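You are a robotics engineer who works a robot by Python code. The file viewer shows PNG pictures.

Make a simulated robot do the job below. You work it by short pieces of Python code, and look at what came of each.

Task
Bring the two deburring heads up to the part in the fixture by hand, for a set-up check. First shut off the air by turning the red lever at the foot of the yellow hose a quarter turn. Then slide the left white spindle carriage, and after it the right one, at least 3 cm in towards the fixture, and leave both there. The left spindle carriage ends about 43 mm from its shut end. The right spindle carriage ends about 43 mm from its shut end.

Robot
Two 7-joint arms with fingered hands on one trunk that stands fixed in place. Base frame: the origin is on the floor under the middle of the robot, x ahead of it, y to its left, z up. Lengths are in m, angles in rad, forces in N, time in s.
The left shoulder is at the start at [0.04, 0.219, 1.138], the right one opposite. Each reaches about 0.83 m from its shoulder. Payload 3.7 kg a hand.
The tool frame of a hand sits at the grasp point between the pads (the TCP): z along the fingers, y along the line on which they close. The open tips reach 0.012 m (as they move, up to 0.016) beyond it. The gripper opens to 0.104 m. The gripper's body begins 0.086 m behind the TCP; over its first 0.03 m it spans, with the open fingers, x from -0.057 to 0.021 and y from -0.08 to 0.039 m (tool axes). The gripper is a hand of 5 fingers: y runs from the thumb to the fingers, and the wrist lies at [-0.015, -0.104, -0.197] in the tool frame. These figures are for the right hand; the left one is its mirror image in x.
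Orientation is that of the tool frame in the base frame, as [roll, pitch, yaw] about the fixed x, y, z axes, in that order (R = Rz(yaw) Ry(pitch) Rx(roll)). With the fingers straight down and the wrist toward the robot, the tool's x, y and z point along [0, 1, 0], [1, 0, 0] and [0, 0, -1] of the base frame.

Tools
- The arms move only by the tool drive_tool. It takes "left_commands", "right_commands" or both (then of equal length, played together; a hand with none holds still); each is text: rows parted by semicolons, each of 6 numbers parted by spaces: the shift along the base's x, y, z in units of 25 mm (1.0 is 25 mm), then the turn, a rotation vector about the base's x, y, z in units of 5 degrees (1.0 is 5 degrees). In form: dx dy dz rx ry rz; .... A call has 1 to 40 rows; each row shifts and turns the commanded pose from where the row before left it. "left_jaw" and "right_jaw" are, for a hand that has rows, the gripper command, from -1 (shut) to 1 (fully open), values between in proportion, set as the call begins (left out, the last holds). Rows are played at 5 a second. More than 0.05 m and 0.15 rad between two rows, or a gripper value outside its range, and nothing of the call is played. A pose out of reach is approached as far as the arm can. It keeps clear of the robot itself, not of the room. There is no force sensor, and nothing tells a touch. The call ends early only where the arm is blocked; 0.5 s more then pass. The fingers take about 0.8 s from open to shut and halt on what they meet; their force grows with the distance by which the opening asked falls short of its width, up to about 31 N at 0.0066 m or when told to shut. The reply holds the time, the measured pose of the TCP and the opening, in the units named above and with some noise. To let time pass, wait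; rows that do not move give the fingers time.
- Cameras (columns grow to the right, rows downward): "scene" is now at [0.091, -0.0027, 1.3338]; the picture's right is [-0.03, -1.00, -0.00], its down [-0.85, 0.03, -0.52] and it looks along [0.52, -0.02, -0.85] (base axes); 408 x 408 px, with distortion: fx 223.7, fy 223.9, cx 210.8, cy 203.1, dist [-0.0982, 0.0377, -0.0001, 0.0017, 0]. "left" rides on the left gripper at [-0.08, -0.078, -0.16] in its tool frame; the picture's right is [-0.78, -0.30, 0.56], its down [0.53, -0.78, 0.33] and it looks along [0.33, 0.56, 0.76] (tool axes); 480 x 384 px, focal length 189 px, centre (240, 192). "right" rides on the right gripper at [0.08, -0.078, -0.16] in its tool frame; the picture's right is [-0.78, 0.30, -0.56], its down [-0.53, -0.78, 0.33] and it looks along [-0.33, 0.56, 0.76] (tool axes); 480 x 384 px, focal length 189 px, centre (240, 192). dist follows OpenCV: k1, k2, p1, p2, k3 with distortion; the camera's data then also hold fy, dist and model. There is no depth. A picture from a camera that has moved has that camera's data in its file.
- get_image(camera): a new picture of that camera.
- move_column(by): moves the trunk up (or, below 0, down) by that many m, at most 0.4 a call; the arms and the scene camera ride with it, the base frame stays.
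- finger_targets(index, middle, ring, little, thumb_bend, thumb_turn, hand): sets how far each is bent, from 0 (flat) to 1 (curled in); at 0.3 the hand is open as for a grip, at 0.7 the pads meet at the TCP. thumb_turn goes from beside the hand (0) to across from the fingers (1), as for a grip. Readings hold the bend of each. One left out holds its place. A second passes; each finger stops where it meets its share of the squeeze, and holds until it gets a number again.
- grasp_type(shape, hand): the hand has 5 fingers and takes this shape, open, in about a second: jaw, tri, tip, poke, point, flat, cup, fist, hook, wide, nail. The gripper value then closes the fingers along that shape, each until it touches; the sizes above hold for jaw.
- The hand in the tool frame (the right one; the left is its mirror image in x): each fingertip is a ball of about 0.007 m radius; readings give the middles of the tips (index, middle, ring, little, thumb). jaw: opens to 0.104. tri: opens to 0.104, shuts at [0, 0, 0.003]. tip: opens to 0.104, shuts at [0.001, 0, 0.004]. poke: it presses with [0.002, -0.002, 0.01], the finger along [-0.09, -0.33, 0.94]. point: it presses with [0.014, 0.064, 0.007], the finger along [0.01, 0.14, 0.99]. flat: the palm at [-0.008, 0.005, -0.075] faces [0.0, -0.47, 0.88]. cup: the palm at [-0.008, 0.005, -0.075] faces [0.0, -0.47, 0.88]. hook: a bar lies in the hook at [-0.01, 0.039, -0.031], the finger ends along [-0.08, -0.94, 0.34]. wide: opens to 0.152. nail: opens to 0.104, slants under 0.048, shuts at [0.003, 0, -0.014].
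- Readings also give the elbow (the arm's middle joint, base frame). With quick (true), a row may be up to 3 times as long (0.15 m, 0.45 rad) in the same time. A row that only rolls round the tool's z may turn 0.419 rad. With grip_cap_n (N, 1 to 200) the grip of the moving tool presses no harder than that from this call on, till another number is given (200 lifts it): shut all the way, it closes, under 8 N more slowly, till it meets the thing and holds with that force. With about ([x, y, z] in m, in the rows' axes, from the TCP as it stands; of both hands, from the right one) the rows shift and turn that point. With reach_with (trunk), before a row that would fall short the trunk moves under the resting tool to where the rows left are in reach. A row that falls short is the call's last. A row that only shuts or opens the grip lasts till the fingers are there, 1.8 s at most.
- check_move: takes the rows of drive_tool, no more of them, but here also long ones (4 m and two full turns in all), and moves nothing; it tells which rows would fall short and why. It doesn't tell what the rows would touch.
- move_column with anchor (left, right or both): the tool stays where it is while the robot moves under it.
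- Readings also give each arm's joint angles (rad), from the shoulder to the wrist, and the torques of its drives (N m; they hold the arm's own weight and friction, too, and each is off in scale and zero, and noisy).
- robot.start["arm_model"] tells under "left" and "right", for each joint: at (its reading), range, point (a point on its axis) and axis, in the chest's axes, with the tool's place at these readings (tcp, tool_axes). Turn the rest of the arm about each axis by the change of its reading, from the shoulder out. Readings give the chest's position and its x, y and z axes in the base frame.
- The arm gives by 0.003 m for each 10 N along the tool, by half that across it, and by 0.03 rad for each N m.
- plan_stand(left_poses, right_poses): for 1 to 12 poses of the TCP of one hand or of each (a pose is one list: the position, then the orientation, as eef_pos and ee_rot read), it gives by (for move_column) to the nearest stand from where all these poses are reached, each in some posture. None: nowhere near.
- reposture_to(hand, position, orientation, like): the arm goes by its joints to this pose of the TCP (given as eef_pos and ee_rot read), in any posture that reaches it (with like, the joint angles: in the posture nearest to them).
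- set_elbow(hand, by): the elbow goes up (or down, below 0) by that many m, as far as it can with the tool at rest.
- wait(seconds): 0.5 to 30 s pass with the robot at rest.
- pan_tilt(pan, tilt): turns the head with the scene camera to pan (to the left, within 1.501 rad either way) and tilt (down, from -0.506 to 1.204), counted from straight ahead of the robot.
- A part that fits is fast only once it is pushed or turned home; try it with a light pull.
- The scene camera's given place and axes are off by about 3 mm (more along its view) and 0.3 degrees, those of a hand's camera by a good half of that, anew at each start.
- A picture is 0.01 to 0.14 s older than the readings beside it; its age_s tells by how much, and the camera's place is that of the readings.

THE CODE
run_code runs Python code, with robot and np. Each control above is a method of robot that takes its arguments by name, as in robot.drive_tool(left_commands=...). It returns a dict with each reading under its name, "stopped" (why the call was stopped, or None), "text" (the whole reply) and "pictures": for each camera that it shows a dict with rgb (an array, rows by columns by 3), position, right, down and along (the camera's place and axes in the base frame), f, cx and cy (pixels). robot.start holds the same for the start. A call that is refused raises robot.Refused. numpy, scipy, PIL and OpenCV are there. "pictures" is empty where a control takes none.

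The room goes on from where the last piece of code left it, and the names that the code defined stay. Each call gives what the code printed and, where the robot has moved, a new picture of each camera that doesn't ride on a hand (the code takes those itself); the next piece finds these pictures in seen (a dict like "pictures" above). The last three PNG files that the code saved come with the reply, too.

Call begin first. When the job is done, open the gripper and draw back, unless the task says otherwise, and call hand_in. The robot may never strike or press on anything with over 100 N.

Request:
begin()

```text
The code runs in /workdir/runs/start0.
time_s: 0.0
left_eef_pos: [0.4846, 0.1509, 1.1921]
left_ee_rot: [-3.14, -0.002, 1.571]
left_width: 0.1036
left_shape: jaw
left_bend: [0.3, 0.3, 0.3, 0.3, 0.3, 0.97]
left_fingertips: [[-0.0067, 0.0581, 0.0034], [0.0109, 0.0588, 0.0041], [0.0281, 0.0598, -0.0002], [0.0422, 0.0568, -0.0198], [0.0, -0.0593, 0.0017]]
left_joint angles: [2.124, 0.696, -1.452, 1.731, -1.632, 1.639, -2.112]
left_joint torques: [13.18, -3.77, 6.87, -1.75, -0.56, -0.43, 0.03]
left_elbow: [0.2591, 0.4058, 1.2737]
right_eef_pos: [0.4231, -0.2677, 1.1864]
right_ee_rot: [-3.14, -0.002, 1.57]
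right_width: 0.1035
right_shape: jaw
right_bend: [0.3, 0.3, 0.3, 0.3, 0.3, 0.97]
right_fingertips: [[0.0057, 0.0579, 0.0029], [-0.0108, 0.0588, 0.0042], [-0.0281, 0.0591, 0.0001], [-0.0423, 0.0568, -0.0192], [0.0002, -0.0595, 0.0021]]
right_joint angles: [1.728, 0.974, -0.84, 1.951, -1.716, 1.957, -2.293]
right_joint torques: [8.28, -1.55, 4.01, -0.28, -0.3, -0.38, 0.06]
right_elbow: [0.2245, -0.4714, 1.18]
trunk travel left (down, up): [-0.375, 0.096]
chest position: [0.002, -0.0006, 1.138]
chest axes: [[1.0, -0.0002, -0.0018], [0.0002, 1.0, 0.0005], [0.0018, -0.0005, 1.0]]
head pan, tilt: [-0.03, 1.016]
at 0 s; pictures: scene
```

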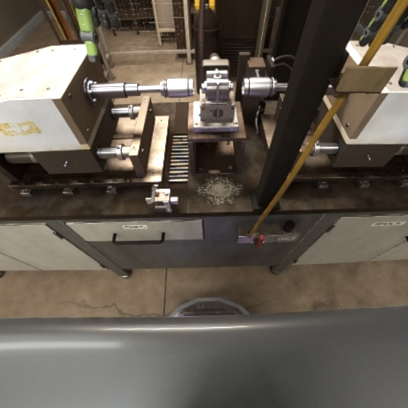

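```python
from PIL import Image
import cv2, json
print(robot.start.keys())
for k,v in robot.start.items():
    if k not in('pictures',): print(k, v)
def save(p,name,s=2,crop=None):
    im=Image.fromarray(p['rgb'])
    if crop: im=im.crop(crop)
    im=im.resize((int(im.width*s),int(im.height*s)),Image.LANCZOS); im.save(name)
P={}
for c in ['scene','left','right']:
    r=robot.get_image(camera=c)
    P[c]=r['pictures'][c]
    print({k:v for k,v in P[c].items() if k!='rgb'})
    save(P[c],c+'.png',2.5 if c=='scene' else 2)
```

```text
dict_keys(['stopped', 'text', 'time_s', 'left_eef_pos', 'left_ee_rot', 'left_width', 'left_shape', 'left_bend', 'left_fingertips', 'left_joint angles', 'left_joint torques', 'left_elbow', 'right_eef_pos', 'right_ee_rot', 'right_width', 'right_shape', 'right_bend', 'right_fingertips', 'right_joint angles', 'right_joint torques', 'right_elbow', 'trunk travel left (down, up)', 'chest position', 'chest axes', 'head pan, tilt', 'pictures', 'arm_model'])
stopped None
text time_s: 0.0
left_eef_pos: [0.4846, 0.1509, 1.1921]
left_ee_rot: [-3.14, -0.002, 1.571]
left_width: 0.1036
left_shape: jaw
left_bend: [0.3, 0.3, 0.3, 0.3, 0.3, 0.97]
left_fingertips: [[-0.0067, 0.0581, 0.0034], [0.0109, 0.0588, 0.0041], [0.0281, 0.0598, -0.0002], [0.0422, 0.0568, -0.0198], [0.0, -0.0593, 0.0017]]
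left_joint angles: [2.124, 0.696, -1.452, 1.731, -1.632, 1.639, -2.112]
left_joint torques: [13.18, -3.77, 6.87, -1.75, -0.56, -0.43, 0.03]
left_elbow: [0.2591, 0.4058, 1.2737]
right_eef_pos: [0.4231, -0.2677, 1.1864]
right_ee_rot: [-3.14, -0.002, 1.57]
right_width: 0.1035
right_shape: jaw
right_bend: [0.3, 0.3, 0.3, 0.3, 0.3, 0.97]
right_fingertips: [[0.0057, 0.0579, 0.0029], [-0.0108, 0.0588, 0.0042], [-0.0281, 0.0591, 0.0001], [-0.0423, 0.0568, -0.0192], [0.0002, -0.0595, 0.0021]]
right_joint angles: [1.728, 0.974, -0.84, 1.951, -1.716, 1.957, -2.293]
right_joint torques: [8.28, -1.55, 4.01, -0.28, -0.3, -0.38, 0.06]
right_elbow: [0.2245, -0.4714, 1.18]
trunk travel left (down, up): [-0.375, 0.096]
chest position: [0.002, -0.0006, 1.138]
chest axes: [[1.0, -0.0002, -0.0018], [0.0002, 1.0, 0.0005], [0.0018, -0.0005, 1.0]]
head pan, tilt: [-0.03, 1.016]
time_s 0.0
left_eef_pos [0.4846, 0.1509, 1.1921]
left_ee_rot [-3.14, -0.002, 1.571]
left_width 0.1036
left_shape jaw
left_bend [0.3, 0.3, 0.3, 0.3, 0.3, 0.97]
left_fingertips [[-0.0067, 0.0581, 0.0034], [0.0109, 0.0588, 0.0041], [0.0281, 0.0598, -0.0002], [0.0422, 0.0568, -0.0198], [0.0, -0.0593, 0.0017]]
left_joint angles [2.124, 0.696, -1.452, 1.731, -1.632, 1.639, -2.112]
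left_joint torques [13.18, -3.77, 6.87, -1.75, -0.56, -0.43, 0.03]
left_elbow [0.2591, 0.4058, 1.2737]
right_eef_pos [0.4231, -0.2677, 1.1864]
right_ee_rot [-3.14, -0.002, 1.57]
right_width 0.1035
right_shape jaw
right_bend [0.3, 0.3, 0.3, 0.3, 0.3, 0.97]
right_fingertips [[0.0057, 0.0579, 0.0029], [-0.0108, 0.0588, 0.0042], [-0.0281, 0.0591, 0.0001], [-0.0423, 0.0568, -0.0192], [0.0002, -0.0595, 0.0021]]
right_joint angles [1.728, 0.974, -0.84, 1.951, -1.716, 1.957, -2.293]
right_joint torques [8.28, -1.55, 4.01, -0.28, -0.3, -0.38, 0.06]
right_elbow [0.2245, -0.4714, 1.18]
trunk travel left (down, up) [-0.375, 0.096]
chest position [0.002, -0.0006, 1.138]
chest axes [[1.0, -0.0002, -0.0018], [0.0002, 1.0, 0.0005], [0.0018, -0.0005, 1.0]]
head pan, tilt [-0.03, 1.016]
arm_model {'left': {'at': [2.12337, 0.69604, -1.45281, 1.73119, -1.63241, 1.63939, -2.1115], 'range': [[-1.15192, 2.96706], [-0.40143, 2.56563], [-2.56563, 2.56563], [0.03491, 2.51327], [-2.86234, 2.86234], [-2.00713, 2.00713], [-3.00197, 3.00197]], 'point': [[0.038, 0.1512, 0.0006], [0.038, 0.2197, 0.0005], [0.1, 0.2808, 0.039], [0.2545, 0.4079, 0.1373], [0.3035, 0.3381, 0.1809], [0.377, 0.168, 0.2537], [0.4101, 0.1679, 0.2099]], 'axis': [[0.0, -1.0, 0.0005], [-0.5264, 0.0004, 0.8502], [-0.6525, -0.6414, -0.4037], [0.587, -0.0908, -0.8045], [-0.369, 0.8545, -0.3656], [0.6831, 0.5161, 0.5167], [-0.6035, 0.0004, 0.7974]], 'slides': [False, False, False, False, False, False, False], 'tcp': [0.4818, 0.1528, 0.0567], 'tool_axes': [[-0.001, 1.0, -0.0013], [1.0, 0.001, 0.0021], [0.0021, -0.0013, -1.0]]}, 'right': {'at': [1.72735, 0.97459, -0.83933, 1.95128, -1.71601, 1.95651, -2.29249], 'range': [[-1.15192, 2.96706], [-0.40143, 2.56563], [-2.56563, 2.56563], [0.03491, 2.51327], [-2.86234, 2.86234], [-2.00713, 2.00713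], [-3.00197, 3.00197]], 'point': [[0.038, -0.15, 0.0007], [0.038, -0.2186, 0.0008], [0.0907, -0.2973, 0.0092], [0.2239, -0.4726, 0.0441], [0.2624, -0.4197, 0.1141], [0.3143, -0.2812, 0.2474], [0.3475, -0.2812, 0.2035]], 'axis': [[0.0, -1.0, 0.0005], [0.1577, -0.0005, -0.9875], [0.5545, -0.8274, 0.089], [-0.6631, -0.3748, 0.648], [0.2608, 0.6957, 0.6693], [-0.5982, 0.6606, -0.4535], [0.6039, -0.0003, -0.7971]], 'slides': [False, False, False, False, False, False, False], 'tcp': [0.4193, -0.2663, 0.0504], 'tool_axes': [[0.0002, 1.0, -0.0003], [1.0, -0.0001, 0.0026], [0.0026, -0.0003, -1.0]]}}
{'position': array([ 0.091 , -0.0027,  1.3338]), 'right': array([-2.980e-02, -9.996e-01, -5.000e-04]), 'down': array([-0.8509,  0.0256, -0.5247]), 'along': array([ 0.5245, -0.0153, -0.8513]), 'f': 223.7, 'cx': 210.8, 'cy': 203.1, 'fy': 223.9, 'dist': array([-0.0982,  0.0377, -0.0001,  0.0017,  0.    ]), 'model': 'radial', 'age_s': 0.044}
{'position': array([0.408 , 0.0714, 1.352 ]), 'right': array([-0.2982, -0.7757, -0.5562]), 'down': array([-0.7761,  0.5363, -0.332 ]), 'along': array([ 0.5557,  0.3326, -0.7619]), 'f': 189.1, 'cx': 240.0, 'cy': 192.0, 'age_s': 0.046}
{'position': array([ 0.3454, -0.1878,  1.3466]), 'right': array([ 0.2968, -0.7767,  0.5555]), 'down': array([-0.7772, -0.5346, -0.3319]), 'along': array([ 0.5548, -0.3333, -0.7623]), 'f': 189.1, 'cx': 240.0, 'cy': 192.0, 'age_s': 0.026}
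at 0 s; pictures: scene.png, left.png, right.png
```

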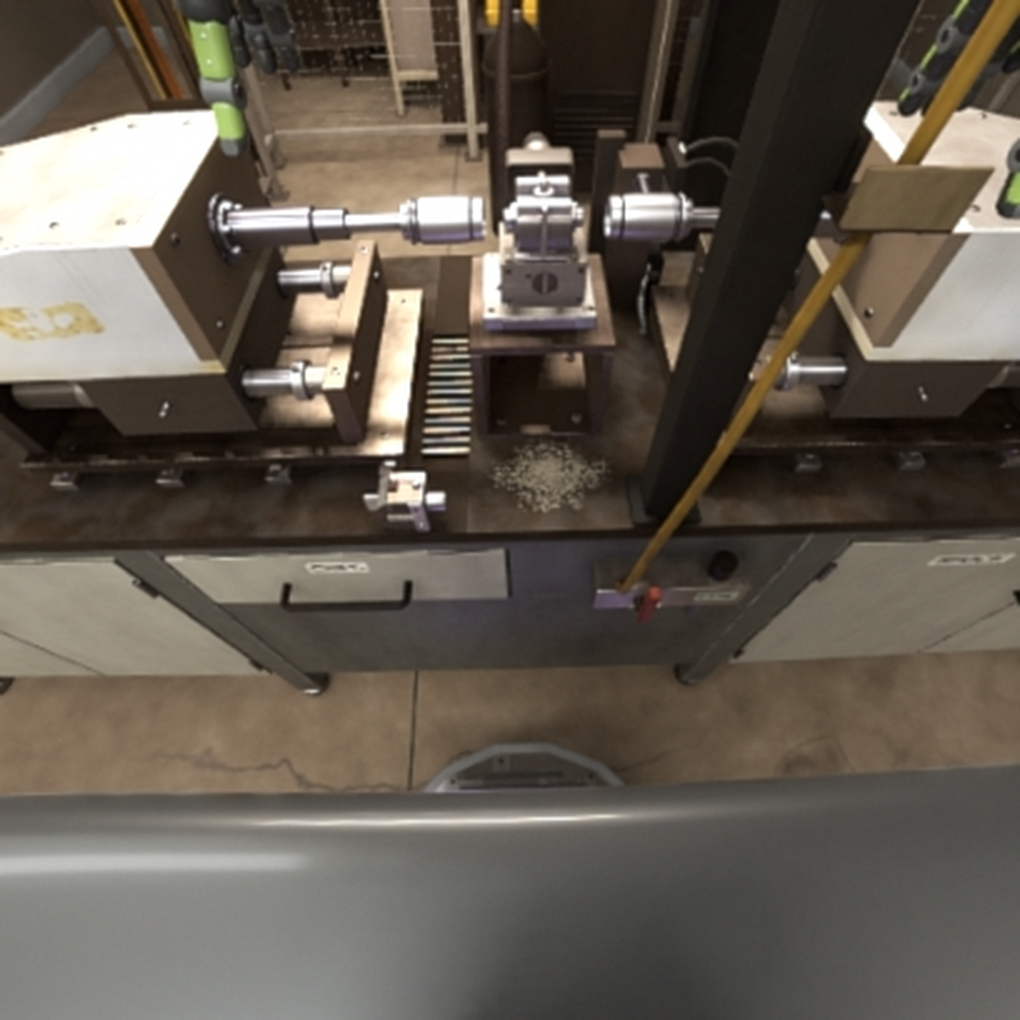

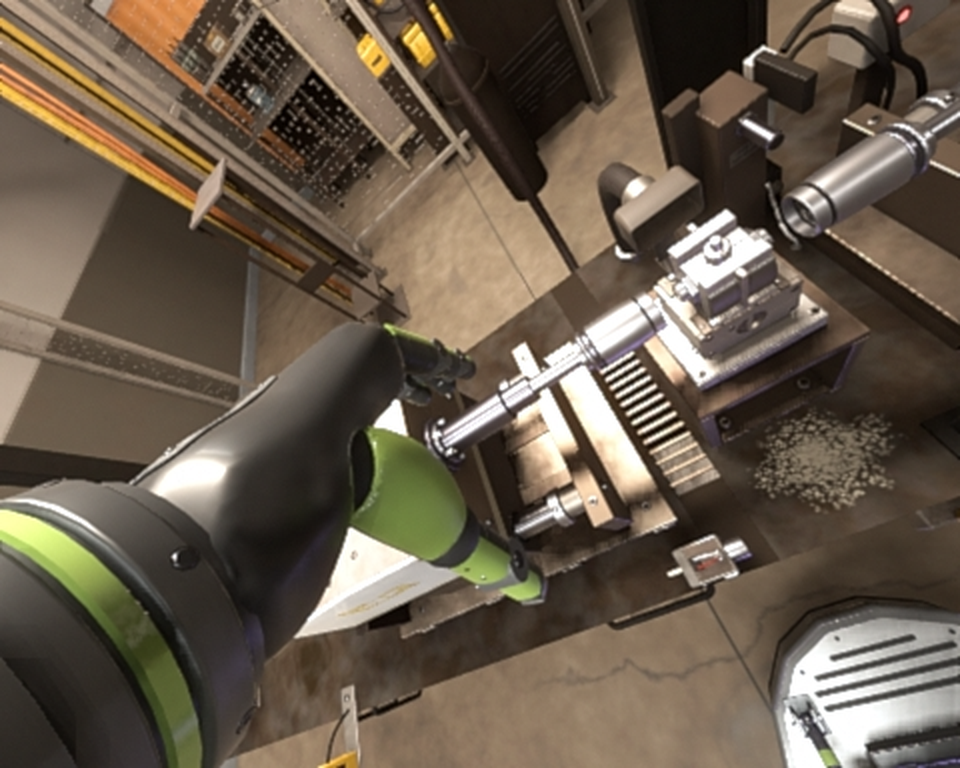

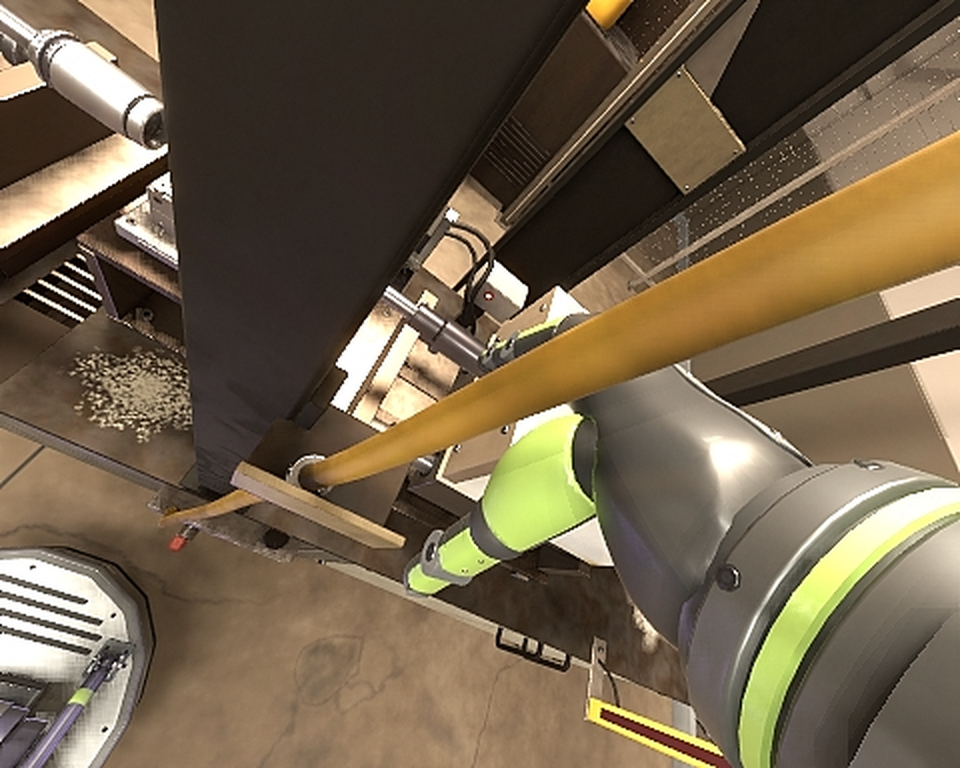

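```python
from scipy.spatial.transform import Rotation as Ro
def ray(p,u,v):
    x=(u-p['cx'])/p['f']; y=(v-p['cy'])/p.get('fy',p['f'])
    if 'dist' in p:
        K=np.array([[p['f'],0,p['cx']],[0,p['fy'],p['cy']],[0,0,1]])
        x,y=cv2.undistortPoints(np.array([[[u,v]]],float),K,np.array(p['dist']))[0,0]
    d=x*np.array(p['right'])+y*np.array(p['down'])+np.array(p['along'])
    return np.array(p['position']),d/np.linalg.norm(d)
def proj(p,X):
    d=np.array(X)-p['position']
    c=np.array([d@p['right'],d@p['down'],d@p['along']])
    if 'dist' in p:
        K=np.array([[p['f'],0,p['cx']],[0,p['fy'],p['cy']],[0,0,1]])
        return cv2.projectPoints(c.reshape(1,3),np.zeros(3),np.zeros(3),K,np.array(p['dist']))[0][0,0]
    return np.array([p['cx']+p['f']*c[0]/c[2],p['cy']+p['f']*c[1]/c[2]])
def tri(*obs):
    A=np.zeros((3,3));b=np.zeros(3);R=[]
    for p,u,v in obs:
        o,d=ray(p,u,v);M=np.eye(3)-np.outer(d,d);A+=M;b+=M@o;R.append((o,M))
    X=np.linalg.solve(A,b)
    return X.round(4),[round(float(np.linalg.norm(M@(X-o))),4) for o,M in R]
def hit(p,u,v,ax,val):
    o,d=ray(p,u,v);return (o+d*(val-o[ax])/d[ax]).round(4)
def pic(c): return robot.get_image(camera=c)['pictures'][c]
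P0=P
H={}
for n,(pa,ti) in {'a':(-0.6,0.6),'b':(0.6,0.6),'c':(0,0.3)}.items():
    r=robot.pan_tilt(pan=pa,tilt=ti)
    H[n]=pic('scene'); save(H[n],n+'.png',2.5)
    print({k:v for k,v in H[n].items() if k in('position','along')})
```

```text
{'position': array([ 0.0954, -0.0507,  1.367 ]), 'along': array([ 0.6795, -0.4667, -0.5661])}
{'position': array([0.0955, 0.0492, 1.367 ]), 'along': array([ 0.6808,  0.4654, -0.5656])}
{'position': array([ 1.1590e-01, -7.0000e-04,  1.3943e+00]), 'along': array([ 9.544e-01, -6.000e-04, -2.985e-01])}
at 5 s; pictures: scene, a.png, b.png, c.png
```

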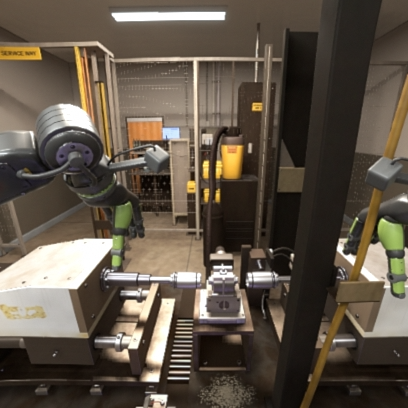

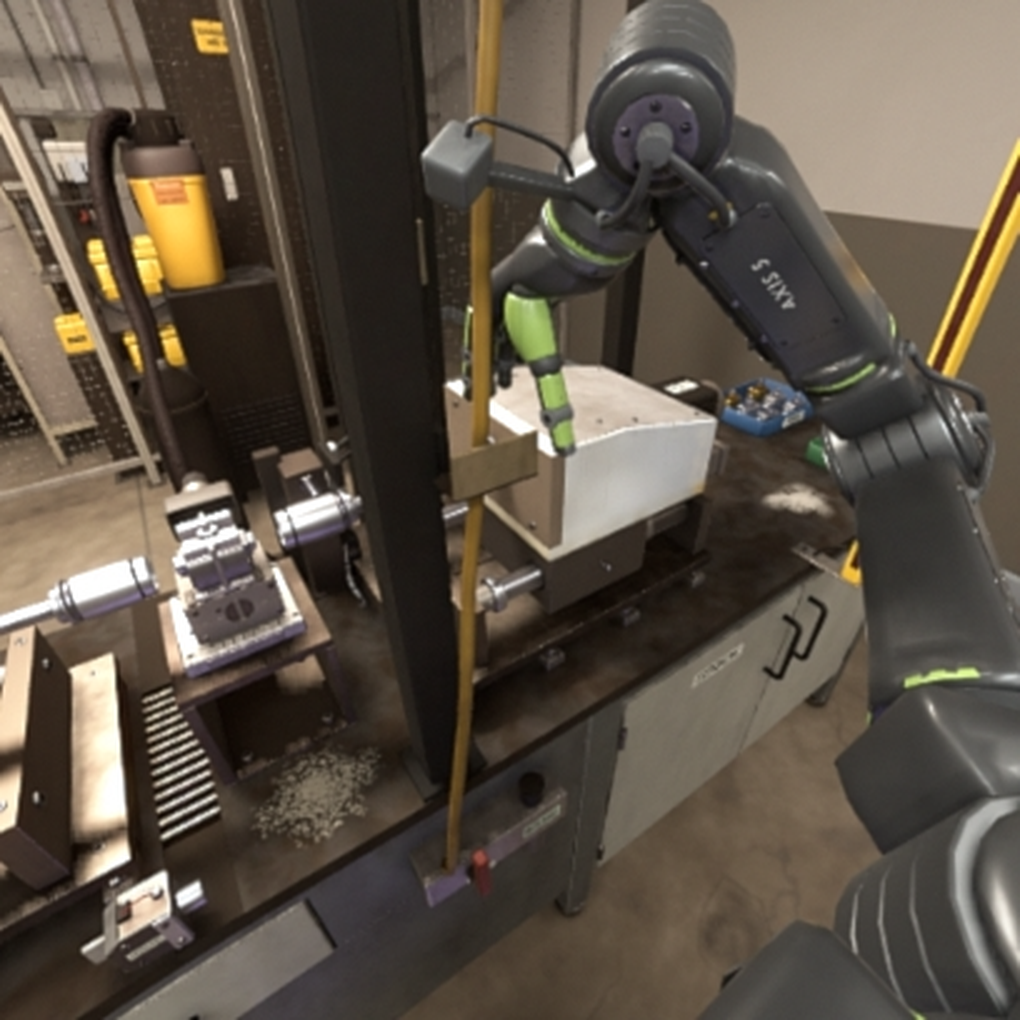

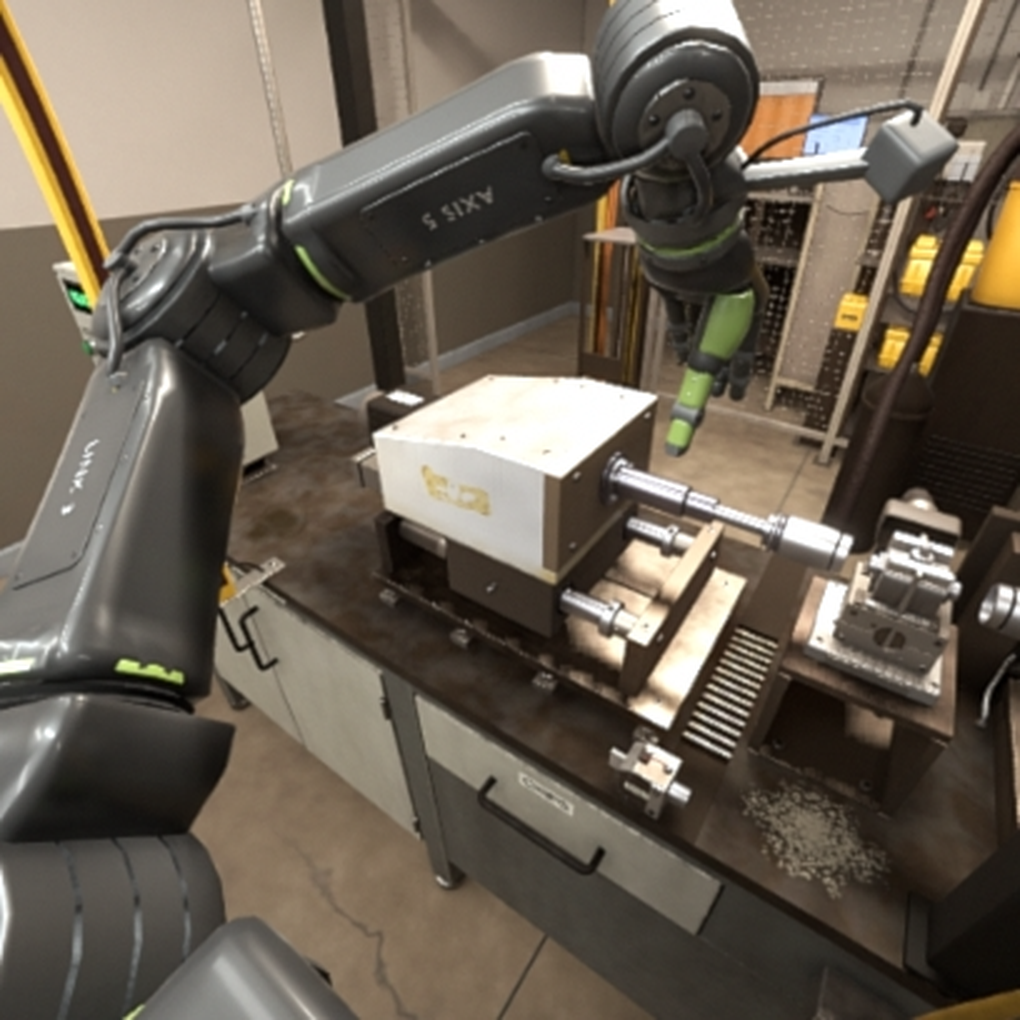

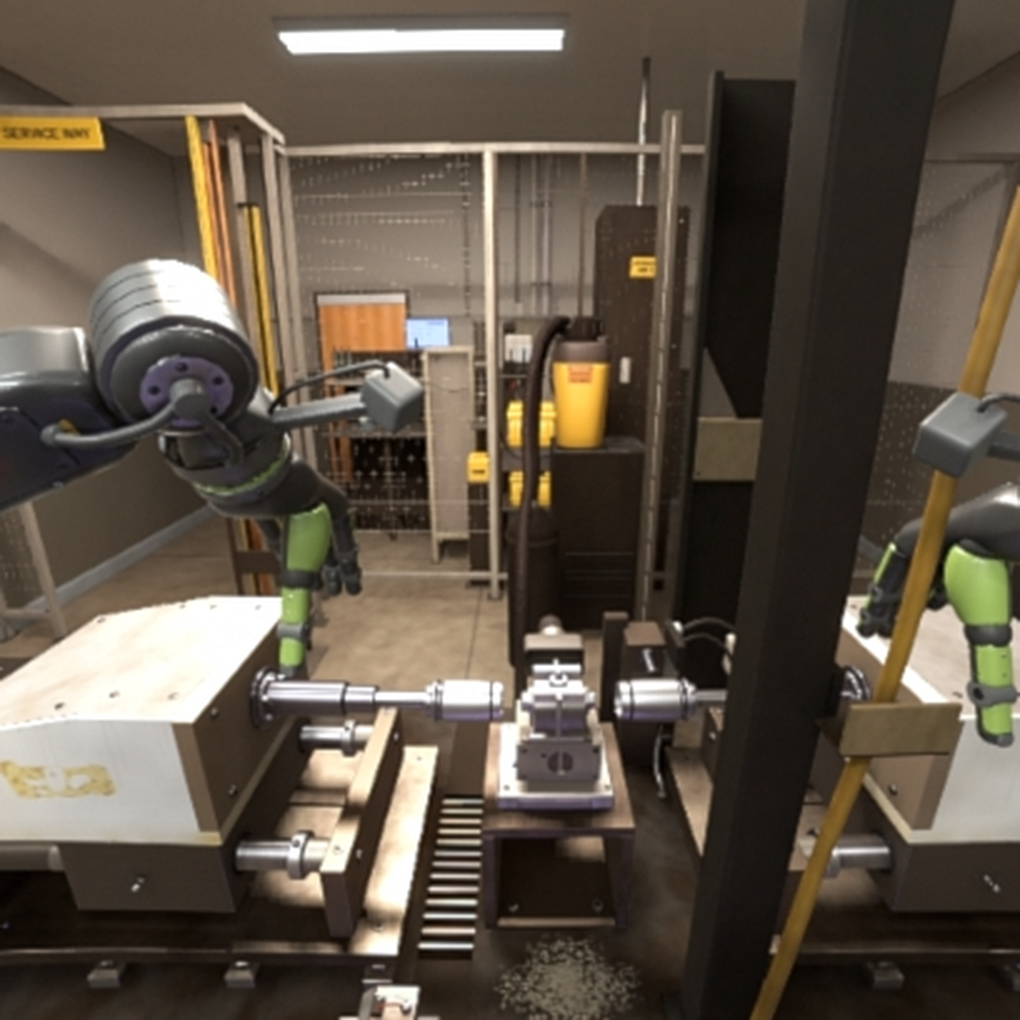

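```python
S=P0['scene'];L=P0['left'];Rr=P0['right'];A=H['a'];B=H['b'];C=H['c']
def T(*o):
    out=[]
    for p,u,v in o:
        s=2.5 if 'dist' in p else 2
        out.append((p,(u+.5)/s-.5,(v+.5)/s-.5))
    return tri(*out)
print('lever',T((S,650,603),(Rr,180,540),(A,482,872)))
print('hose foot',T((S,624,588),(Rr,165,520),(A,451,868)))
print('knob',T((S,724,563),(Rr,275,538),(A,531,787)))
print('bracket right low',T((S,950,232),(Rr,398,549),(A,536,474),(C,949,754)))
print('bracket right top',T((S,993,168),(Rr,406,539),(A,537,432),(C,961,704)))
print('bracket left top',T((S,868,168),(Rr,240,463),(A,452,458),(C,852,704)))
print('L carriage top near-inner corner',T((S,152,246),(B,562,477),(C,192,722)))
print('L carriage top far-inner corner',T((S,222,112),(B,657,396),(C,290,598)))
print('L carriage bottom near-inner corner',T((S,222,370),(B,556,581),(C,222,841)))
print('fixture nut',T((S,543,186),(L,717,245),(B,922,546),(C,558,677)))
print('L head end',T((S,483,218),(L,655,312),(B,846,546),(C,500,700)))
print('R head end',T((S,608,217),(L,797,217),(C,617,700)))
print('clamp',T((S,405,487),(L,706,560),(B,650,765)))
print('collar',T((S,300,378),(L,562,508),(B,613,618),(C,298,855)))
```

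```text
lever (array([ 0.344 , -0.1582,  0.6952]), [0.0012, 0.0018, 0.0015])
hose foot (array([ 0.3596, -0.1289,  0.7083]), [0.0017, 0.0007, 0.0013])
knob (array([ 0.3868, -0.2555,  0.7123]), [0.0002, 0.0001, 0.0002])
bracket right low (array([ 0.3757, -0.2542,  1.1595]), [0.0022, 0.006, 0.0032, 0.0013])
bracket right top (array([ 0.3718, -0.2477,  1.1967]), [0.0001, 0.0006, 0.0004, 0.0005])
bracket left top (array([ 0.3711, -0.1822,  1.1979]), [0.0012, 0.0006, 0.0009, 0.0015])
L carriage top near-inner corner (array([0.488 , 0.2785, 1.0918]), [0.0007, 0.0004, 0.0009])
L carriage top far-inner corner (array([0.6835, 0.2704, 1.1079]), [0.0024, 0.0023, 0.002])
L carriage bottom near-inner corner (array([0.486 , 0.2795, 0.9615]), [0.0009, 0.0004, 0.0009])
fixture nut (array([ 0.5963, -0.0298,  1.0692]), [0.0015, 0.0009, 0.0035, 0.0023])
L head end (array([0.5916, 0.0278, 1.0447]), [0.0041, 0.0025, 0.0053, 0.0016])
R head end (array([ 0.5992, -0.0927,  1.0358]), [0.0016, 0.0018, 0.0007])
clamp (array([0.4154, 0.1185, 0.8517]), [0.0036, 0.0007, 0.003])
collar (array([0.5112, 0.2212, 0.9194]), [0.0018, 0.0013, 0.0019, 0.0024])
at 5 s; pictures: none, as the robot has not moved
```

```python
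r=robot.pan_tilt(pan=-0.5,tilt=1.15)
D=pic('scene'); 
u,v=proj(D,[0.344,-0.158,0.695]); print(u,v)
save(D,'a.png',2.5)
save(D,'b.png',10,(int(u)-45,int(v)-45,int(u)+55,int(v)+35))
save(Rr,'c.png',10,(60,230,160,300))
```

```text
205.84311296172942 198.41583338984037
at 6 s; pictures: scene, a.png, b.png, c.png
```

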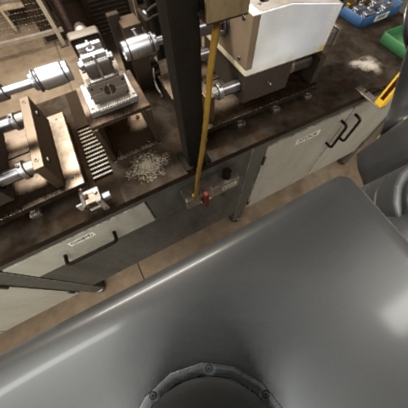

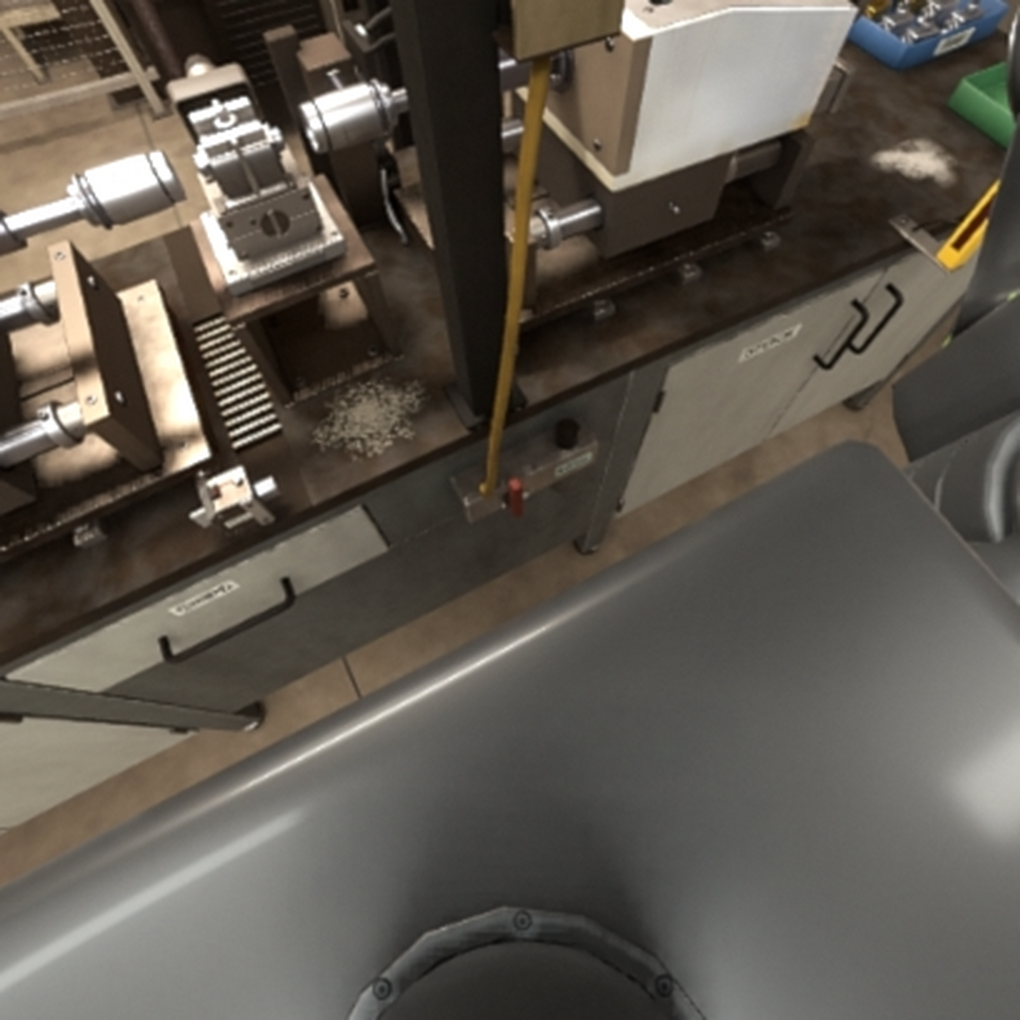

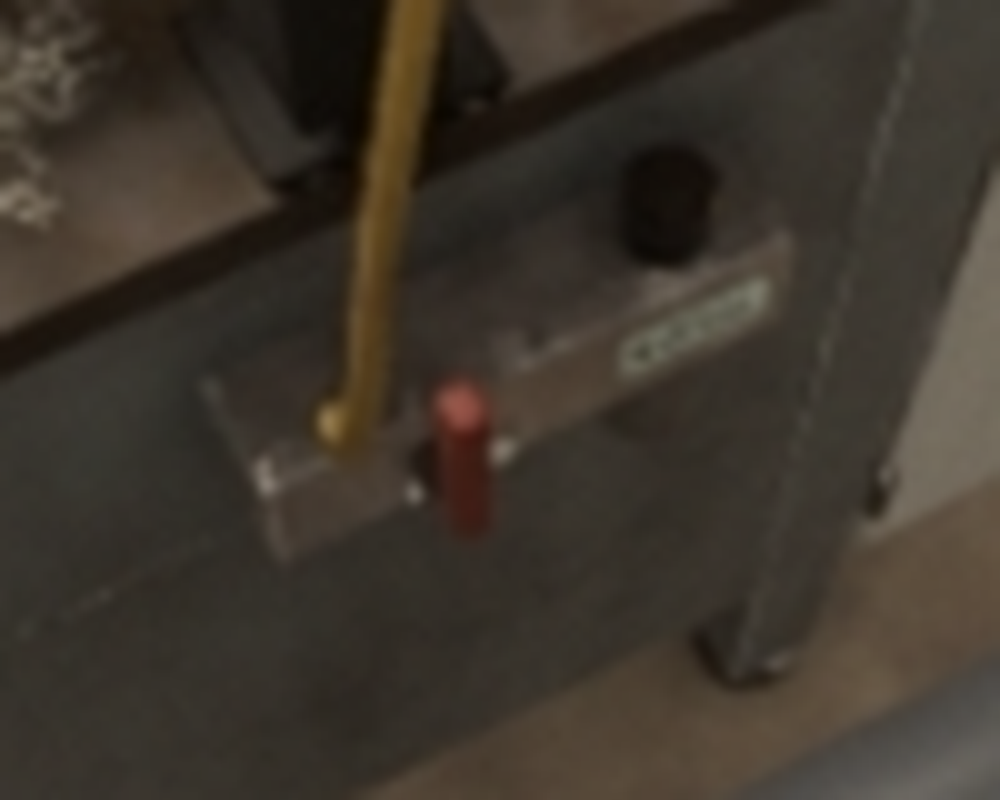

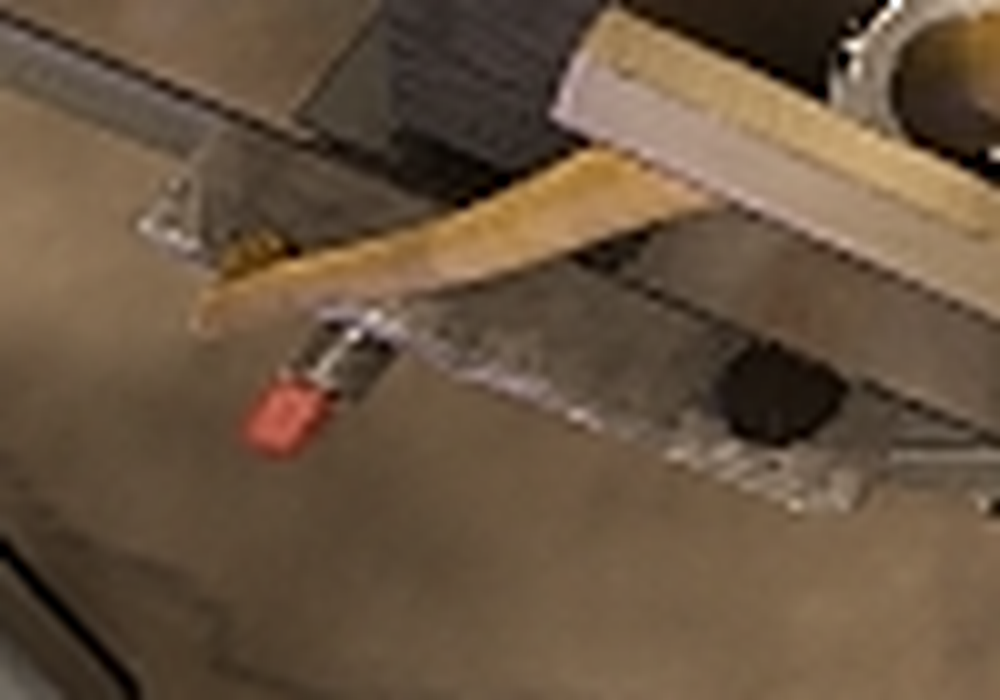

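```python
print('lever top',T((S,654,593),(Rr,177,543),(A,480,857),(D,516,484)))
print('lever bottom',T((S,645,620),(A,485,892),(D,518,515)))
print('curtain foot R',T((A,850,578),(D,945,264),(Rr,590,712)))
print('post foot corner',T((S,634,527),(A,426,800),(D,470,430)))
print('R car bottom near inner',T((S,868,358),(A,550,559),(D,612,190),(C,912,843)))
print('R car bottom near outer',T((A,703,490),(D,807,125)))
print('R car top near outer',T((A,716,420),(D,853,8)))
print('R car top far inner',T((S,872,102),(A,447,384),(C,850,598)))
print('block corner',T((S,595,591),(A,425,882),(D,467,500)))
for pp,uv in [(S,(200,549)),(S,(500,540)),(S,(900,528))]:
    print(hit(pp,uv[0]/2.5,uv[1]/2.5,2,0.80))
AM=robot.start['arm_model']
def fk(side,q,chest=None,frames=False):
    m=AM[side]; Rm=np.eye(3); t=np.zeros(3); pts=[]; axs=[]
    for i in range(7):
        p=np.array(m['point'][i]);a=np.array(m['axis'][i]);a=a/np.linalg.norm(a)
        pts.append(Rm@p+t); axs.append(Rm@a)
        Ri=Ro.from_rotvec(a*(q[i]-m['at'][i])).as_matrix()
        t=Rm@(p-Ri@p)+t; Rm=Rm@Ri
    tcp=Rm@np.array(m['tcp'])+t; Rt=Rm@np.array(m['tool_axes']).T
    c=np.array(chest if chest is not None else [0.002,-0.0006,1.138])
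    return tcp+c,Rt,np.array(pts)+c
for s in['left','right']:
    print(fk(s,AM[s]['at']))
print(robot.check_move(right_commands="0 -2 0 0 0 0; -6 0 0 0 0 0")['text'])
print(robot.check_move(left_commands="0 4 1 0 0 0; -8 2 0 0 0 0")['text'])
```

```text
lever top (array([ 0.3416, -0.1577,  0.7343]), [0.0015, 0.0003, 0.0008, 0.0008])
lever bottom (array([ 0.3274, -0.1528,  0.6808]), [0.0011, 0.0005, 0.0013])
curtain foot R (array([ 0.3265, -0.7989,  0.815 ]), [0.003, 0.0026, 0.0005])
post foot corner (array([ 0.4007, -0.1317,  0.7892]), [0.002, 0.0015, 0.0012])
R car bottom near inner (array([ 0.4815, -0.3461,  0.9635]), [0.0006, 0.0011, 0.0012, 0.0014])
R car bottom near outer (array([ 0.5058, -0.6375,  0.9389]), [0.0002, 0.0002])
R car top near outer (array([ 0.4913, -0.6111,  1.0617]), [0.0015, 0.0015])
R car top far inner (array([ 0.5477, -0.2752,  1.1675]), [0.0096, 0.0056, 0.0127])
block corner (array([ 0.385 , -0.1039,  0.6527]), [0.0057, 0.0006, 0.0052])
[0.3771 0.352  0.8   ]
[0.3798 0.0182 0.8   ]
[ 0.3801 -0.4347  0.8   ]
(array([0.4838, 0.1522, 1.1947]), array([[-0.001 ,  1.    ,  0.0021],
       [ 1.    ,  0.001 , -0.0013],
       [-0.0013,  0.0021, -1.    ]]), array([[0.04  , 0.1506, 1.1386],
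       [0.04  , 0.2191, 1.1385],
       [0.102 , 0.2802, 1.177 ],
       [0.2565, 0.4073, 1.2753],
       [0.3055, 0.3375, 1.3189],
       [0.379 , 0.1674, 1.3917],
       [0.4121, 0.1673, 1.3479]]))
(array([ 0.4213, -0.2669,  1.1884]), array([[ 2.0e-04,  1.0e+00,  2.6e-03],
       [ 1.0e+00, -1.0e-04, -3.0e-04],
       [-3.0e-04,  2.6e-03, -1.0e+00]]), array([[ 0.04  , -0.1506,  1.1387],
       [ 0.04  , -0.2192,  1.1388],
       [ 0.0927, -0.2979,  1.1472],
       [ 0.2259, -0.4732,  1.1821],
       [ 0.2644, -0.4203,  1.2521],
       [ 0.3163, -0.2818,  1.3854],
       [ 0.3495, -0.2818,  1.3415]]))
every row is in reach
right fingertips at the last pose, as now bent (base frame): [[0.33, -0.311, 1.184], [0.331, -0.328, 1.183], [0.331, -0.345, 1.187], [0.329, -0.36, 1.205], [0.213, -0.317, 1.185]]
every row is in reach
left fingertips at the last pose, as now bent (base frame): [[0.343, 0.296, 1.215], [0.344, 0.313, 1.214], [0.345, 0.33, 1.218], [0.342, 0.345, 1.237], [0.226, 0.302, 1.216]]
at 6 s; pictures: scene
```

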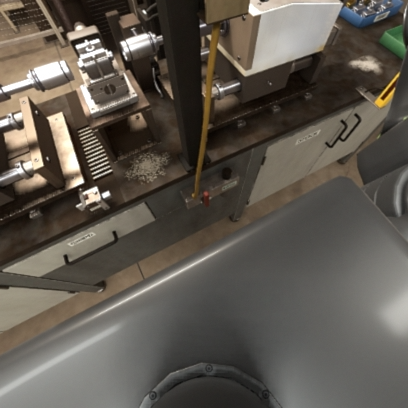

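```python
last=robot.wait(seconds=0.5)
def pose(side,r=None):
    r=r or last
    return np.array(r[side+'_eef_pos']),Ro.from_euler('xyz',r[side+'_ee_rot'])
def fmt(rows): return '; '.join(' '.join('%.4f'%x for x in r) for r in rows)
def seg(p0,R0,p1,R1,step=0.02,astep=0.1,n=None):
    dp=np.array(p1)-p0; rv=(R1*R0.inv()).as_rotvec()
    n=n or max(1,int(np.ceil(max(np.linalg.norm(dp)/step,np.linalg.norm(rv)/astep))))
    return [list(dp/n/0.025)+list(rv/n/np.radians(5))]*n
def show(r,side):
    print('t',r['time_s'],'stopped',r['stopped'],side,r[side+'_eef_pos'],r[side+'_ee_rot'],'w',r[side+'_width'],'\n  q',r[side+'_joint angles'],'\n  tau',r[side+'_joint torques'],'elbow',r[side+'_elbow'],'chest',r['chest position'])
def drive(side,rows,jaw=None,quiet=False,**kw):
    global last
    for i in range(0,len(rows),40):
        a={side+'_commands':fmt(rows[i:i+40])}
        if jaw is not None: a[side+'_jaw']=jaw
        last=robot.drive_tool(**a,**kw)
        if last['stopped']: break
    if not quiet or last['stopped']: show(last,side)
    return last
def goto(side,p=None,R=None,d=None,step=0.02,astep=0.1,check=False,**kw):
    p0,R0=pose(side)
    if d is not None: p=p0+np.array(d)
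    if p is None: p=p0
    rows=seg(p0,R0,p,R if R is not None else R0,step,astep)
    if check:
        print(robot.check_move(**{side+'_commands':fmt(rows[:40])})['text']); return
    return drive(side,rows,**kw)
goto('right',d=[-0.005,-0.05,0.01],step=0.012)
goto('right',d=[-0.16,-0.02,0])
goto('left',d=[0,0.05,0.025])
goto('left',d=[-0.22,0.14,0])
last=robot.pan_tilt(pan=-0.3,tilt=0.85)
save(pic('scene'),'a.png',2.5);save(pic('right'),'b.png',2);save(pic('left'),'c.png',2)
```

```text
t 8.6 stopped None right [0.4167, -0.317, 1.1955] [-3.14, -0.003, 1.57] w 0.1035 
  q [1.838, 1.121, -0.948, 1.89, -1.642, 1.883, -2.435] 
  tau [7.36, -2.62, 3.68, -0.02, -0.24, -0.43, 0.05] elbow [0.183, -0.4978, 1.1855] chest [0.0022, -0.0007, 1.1362]
t 11.0 stopped None right [0.256, -0.3344, 1.1973] [-3.14, -0.003, 1.57] w 0.1035 
  q [2.007, 1.449, -0.806, 2.224, -1.23, 2.021, -2.295] 
  tau [1.62, -5.03, 1.16, -1.78, -0.32, -0.31, 0.06] elbow [0.082, -0.5314, 1.1785] chest [0.0017, -0.0027, 1.1406]
t 12.6 stopped None left [0.4855, 0.2021, 1.2175] [-3.14, -0.002, 1.571] w 0.1036 
  q [2.147, 0.789, -1.426, 1.681, -1.609, 1.672, -2.255] 
  tau [13.09, -4.24, 6.95, -1.38, -0.45, -0.47, 0.0] elbow [0.2379, 0.4328, 1.2719] chest [0.0014, -0.0024, 1.1406]
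t 16.5 stopped None left [0.2664, 0.3444, 1.218] [-3.14, -0.002, 1.572] w 0.1036 
  q [2.36, 1.422, -1.178, 2.129, -1.246, 2.007, -2.358] 
  tau [4.82, -11.78, 4.3, -2.05, -0.44, -0.71, 0.02] elbow [0.0795, 0.5333, 1.1931] chest [0.0, 0.0002, 1.1416]
at 18 s; pictures: scene, a.png, b.png, c.png
```

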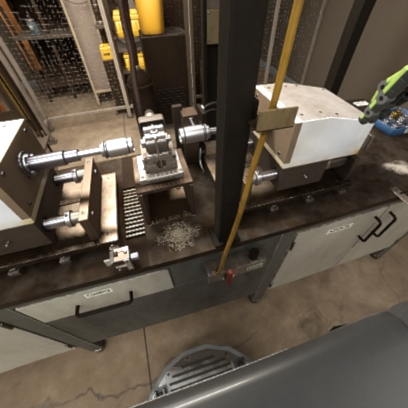

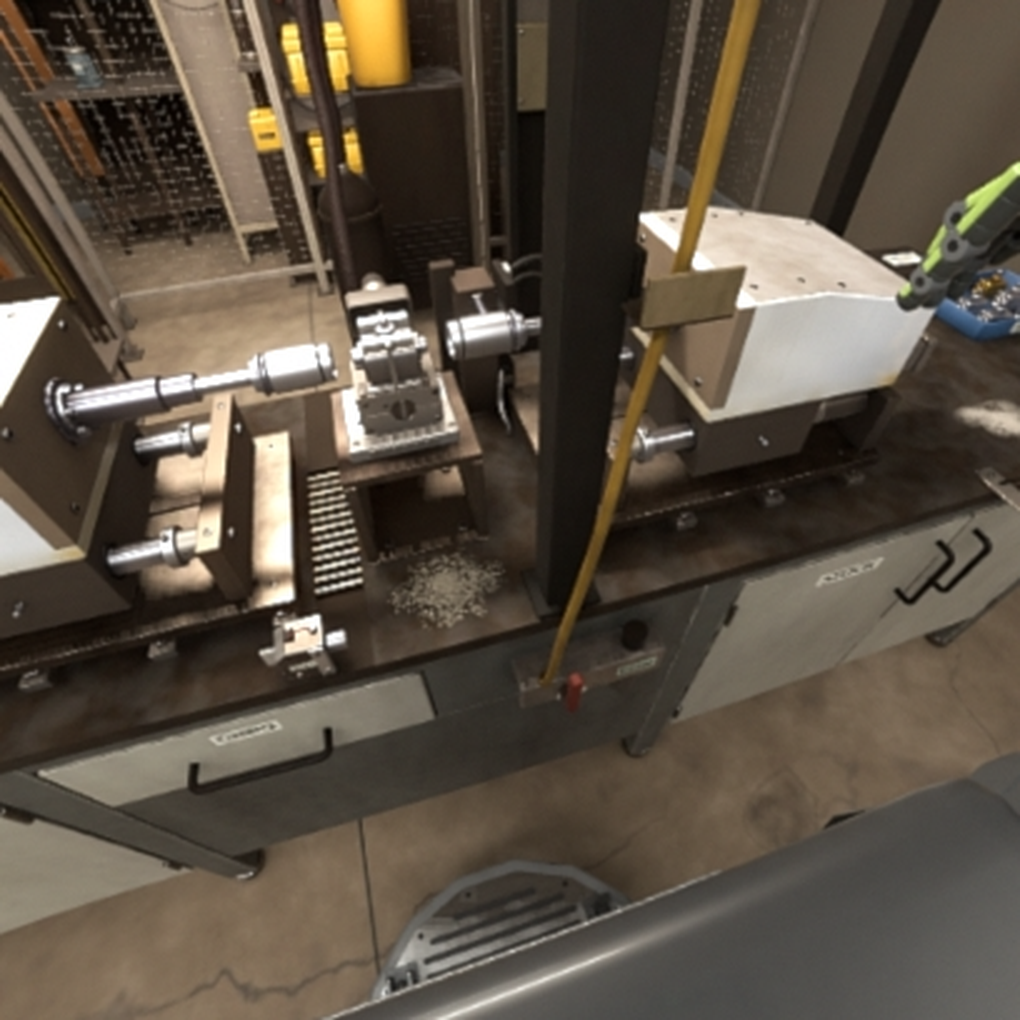

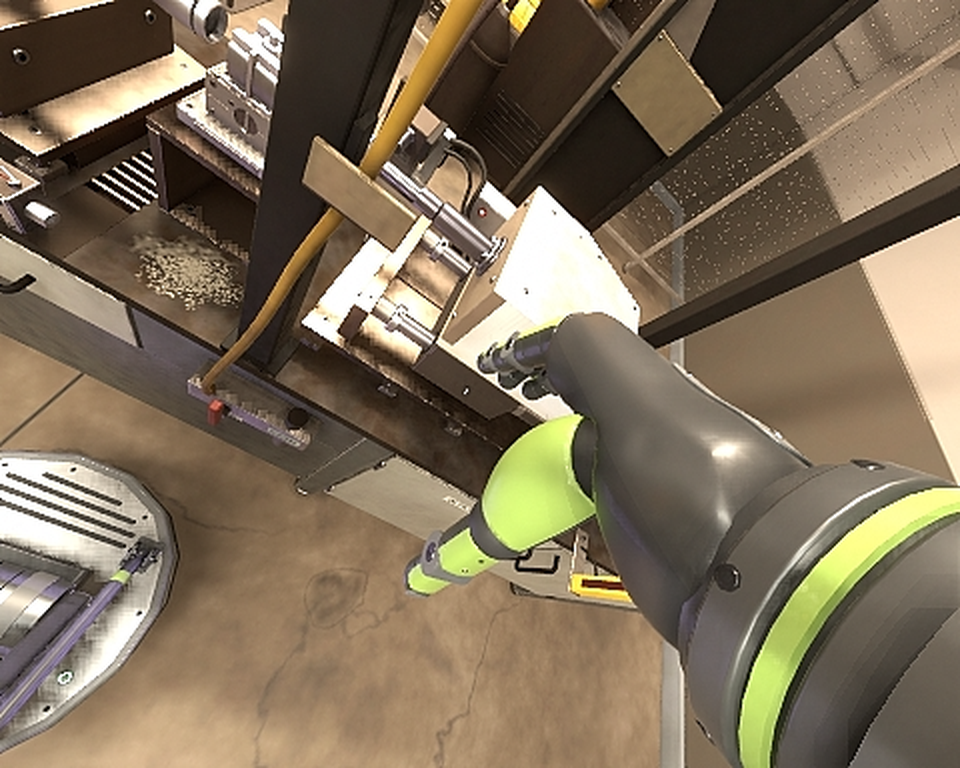

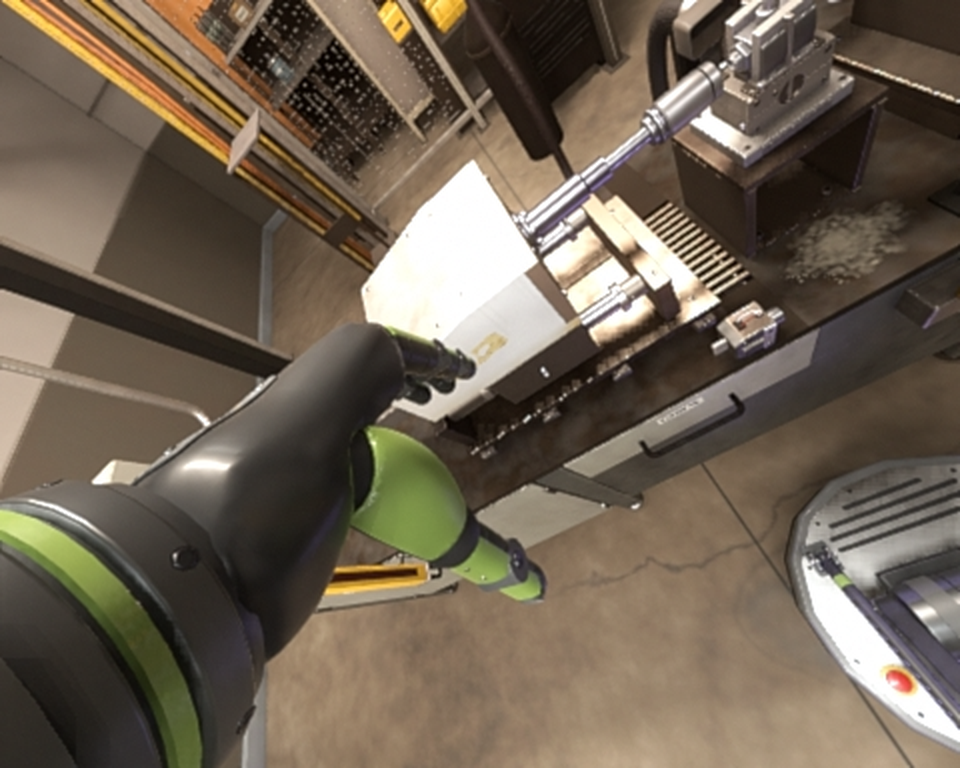

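```python
E={c:pic(c) for c in['scene','left','right']}
last=robot.move_column(by=-0.15); show(last,'right')
F1={c:pic(c) for c in['scene','left','right']}
last=robot.move_column(by=-0.15); show(last,'right')
last=robot.pan_tilt(pan=-0.4,tilt=0.8)
F={c:pic(c) for c in['scene','left','right']}
def zoom(p,X,name,w=50,h=40,s=10):
    u,v=proj(p,X); u=int(round(u));v=int(round(v))
    save(p,name,s,(u-w,v-h,u+w,v+h)); print(name,'origin',u-w,v-h,'scale',s); return (p,u-w,v-h,s)
save(F['scene'],'a.png',2.5)
z1=zoom(F['scene'],[0.344,-0.17,0.70],'b.png',60,45,8)
z2=zoom(F['right'],[0.344,-0.17,0.70],'c.png',60,45,8)
```

```text
t 20.1 stopped None right [0.2552, -0.3356, 1.0499] [-3.141, -0.002, 1.57] w 0.1035 
  q [2.112, 1.45, -0.916, 2.217, -1.227, 2.011, -2.3] 
  tau [0.99, -4.69, 1.4, -1.46, -0.36, -0.52, 0.04] elbow [0.0811, -0.5315, 1.0284] chest [-0.0011, 0.0, 0.9883]
t 22.4 stopped None right [0.2557, -0.3342, 0.8984] [-3.141, -0.003, 1.57] w 0.1035 
  q [2.037, 1.454, -0.841, 2.225, -1.229, 2.012, -2.299] 
  tau [1.26, -4.27, 1.45, -1.51, -0.38, -0.44, 0.05] elbow [0.0795, -0.532, 0.8766] chest [-0.0018, -0.0, 0.842]
b.png origin 166 179 scale 8
c.png origin 58 115 scale 8
at 23 s; pictures: scene, a.png, b.png, c.png
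```

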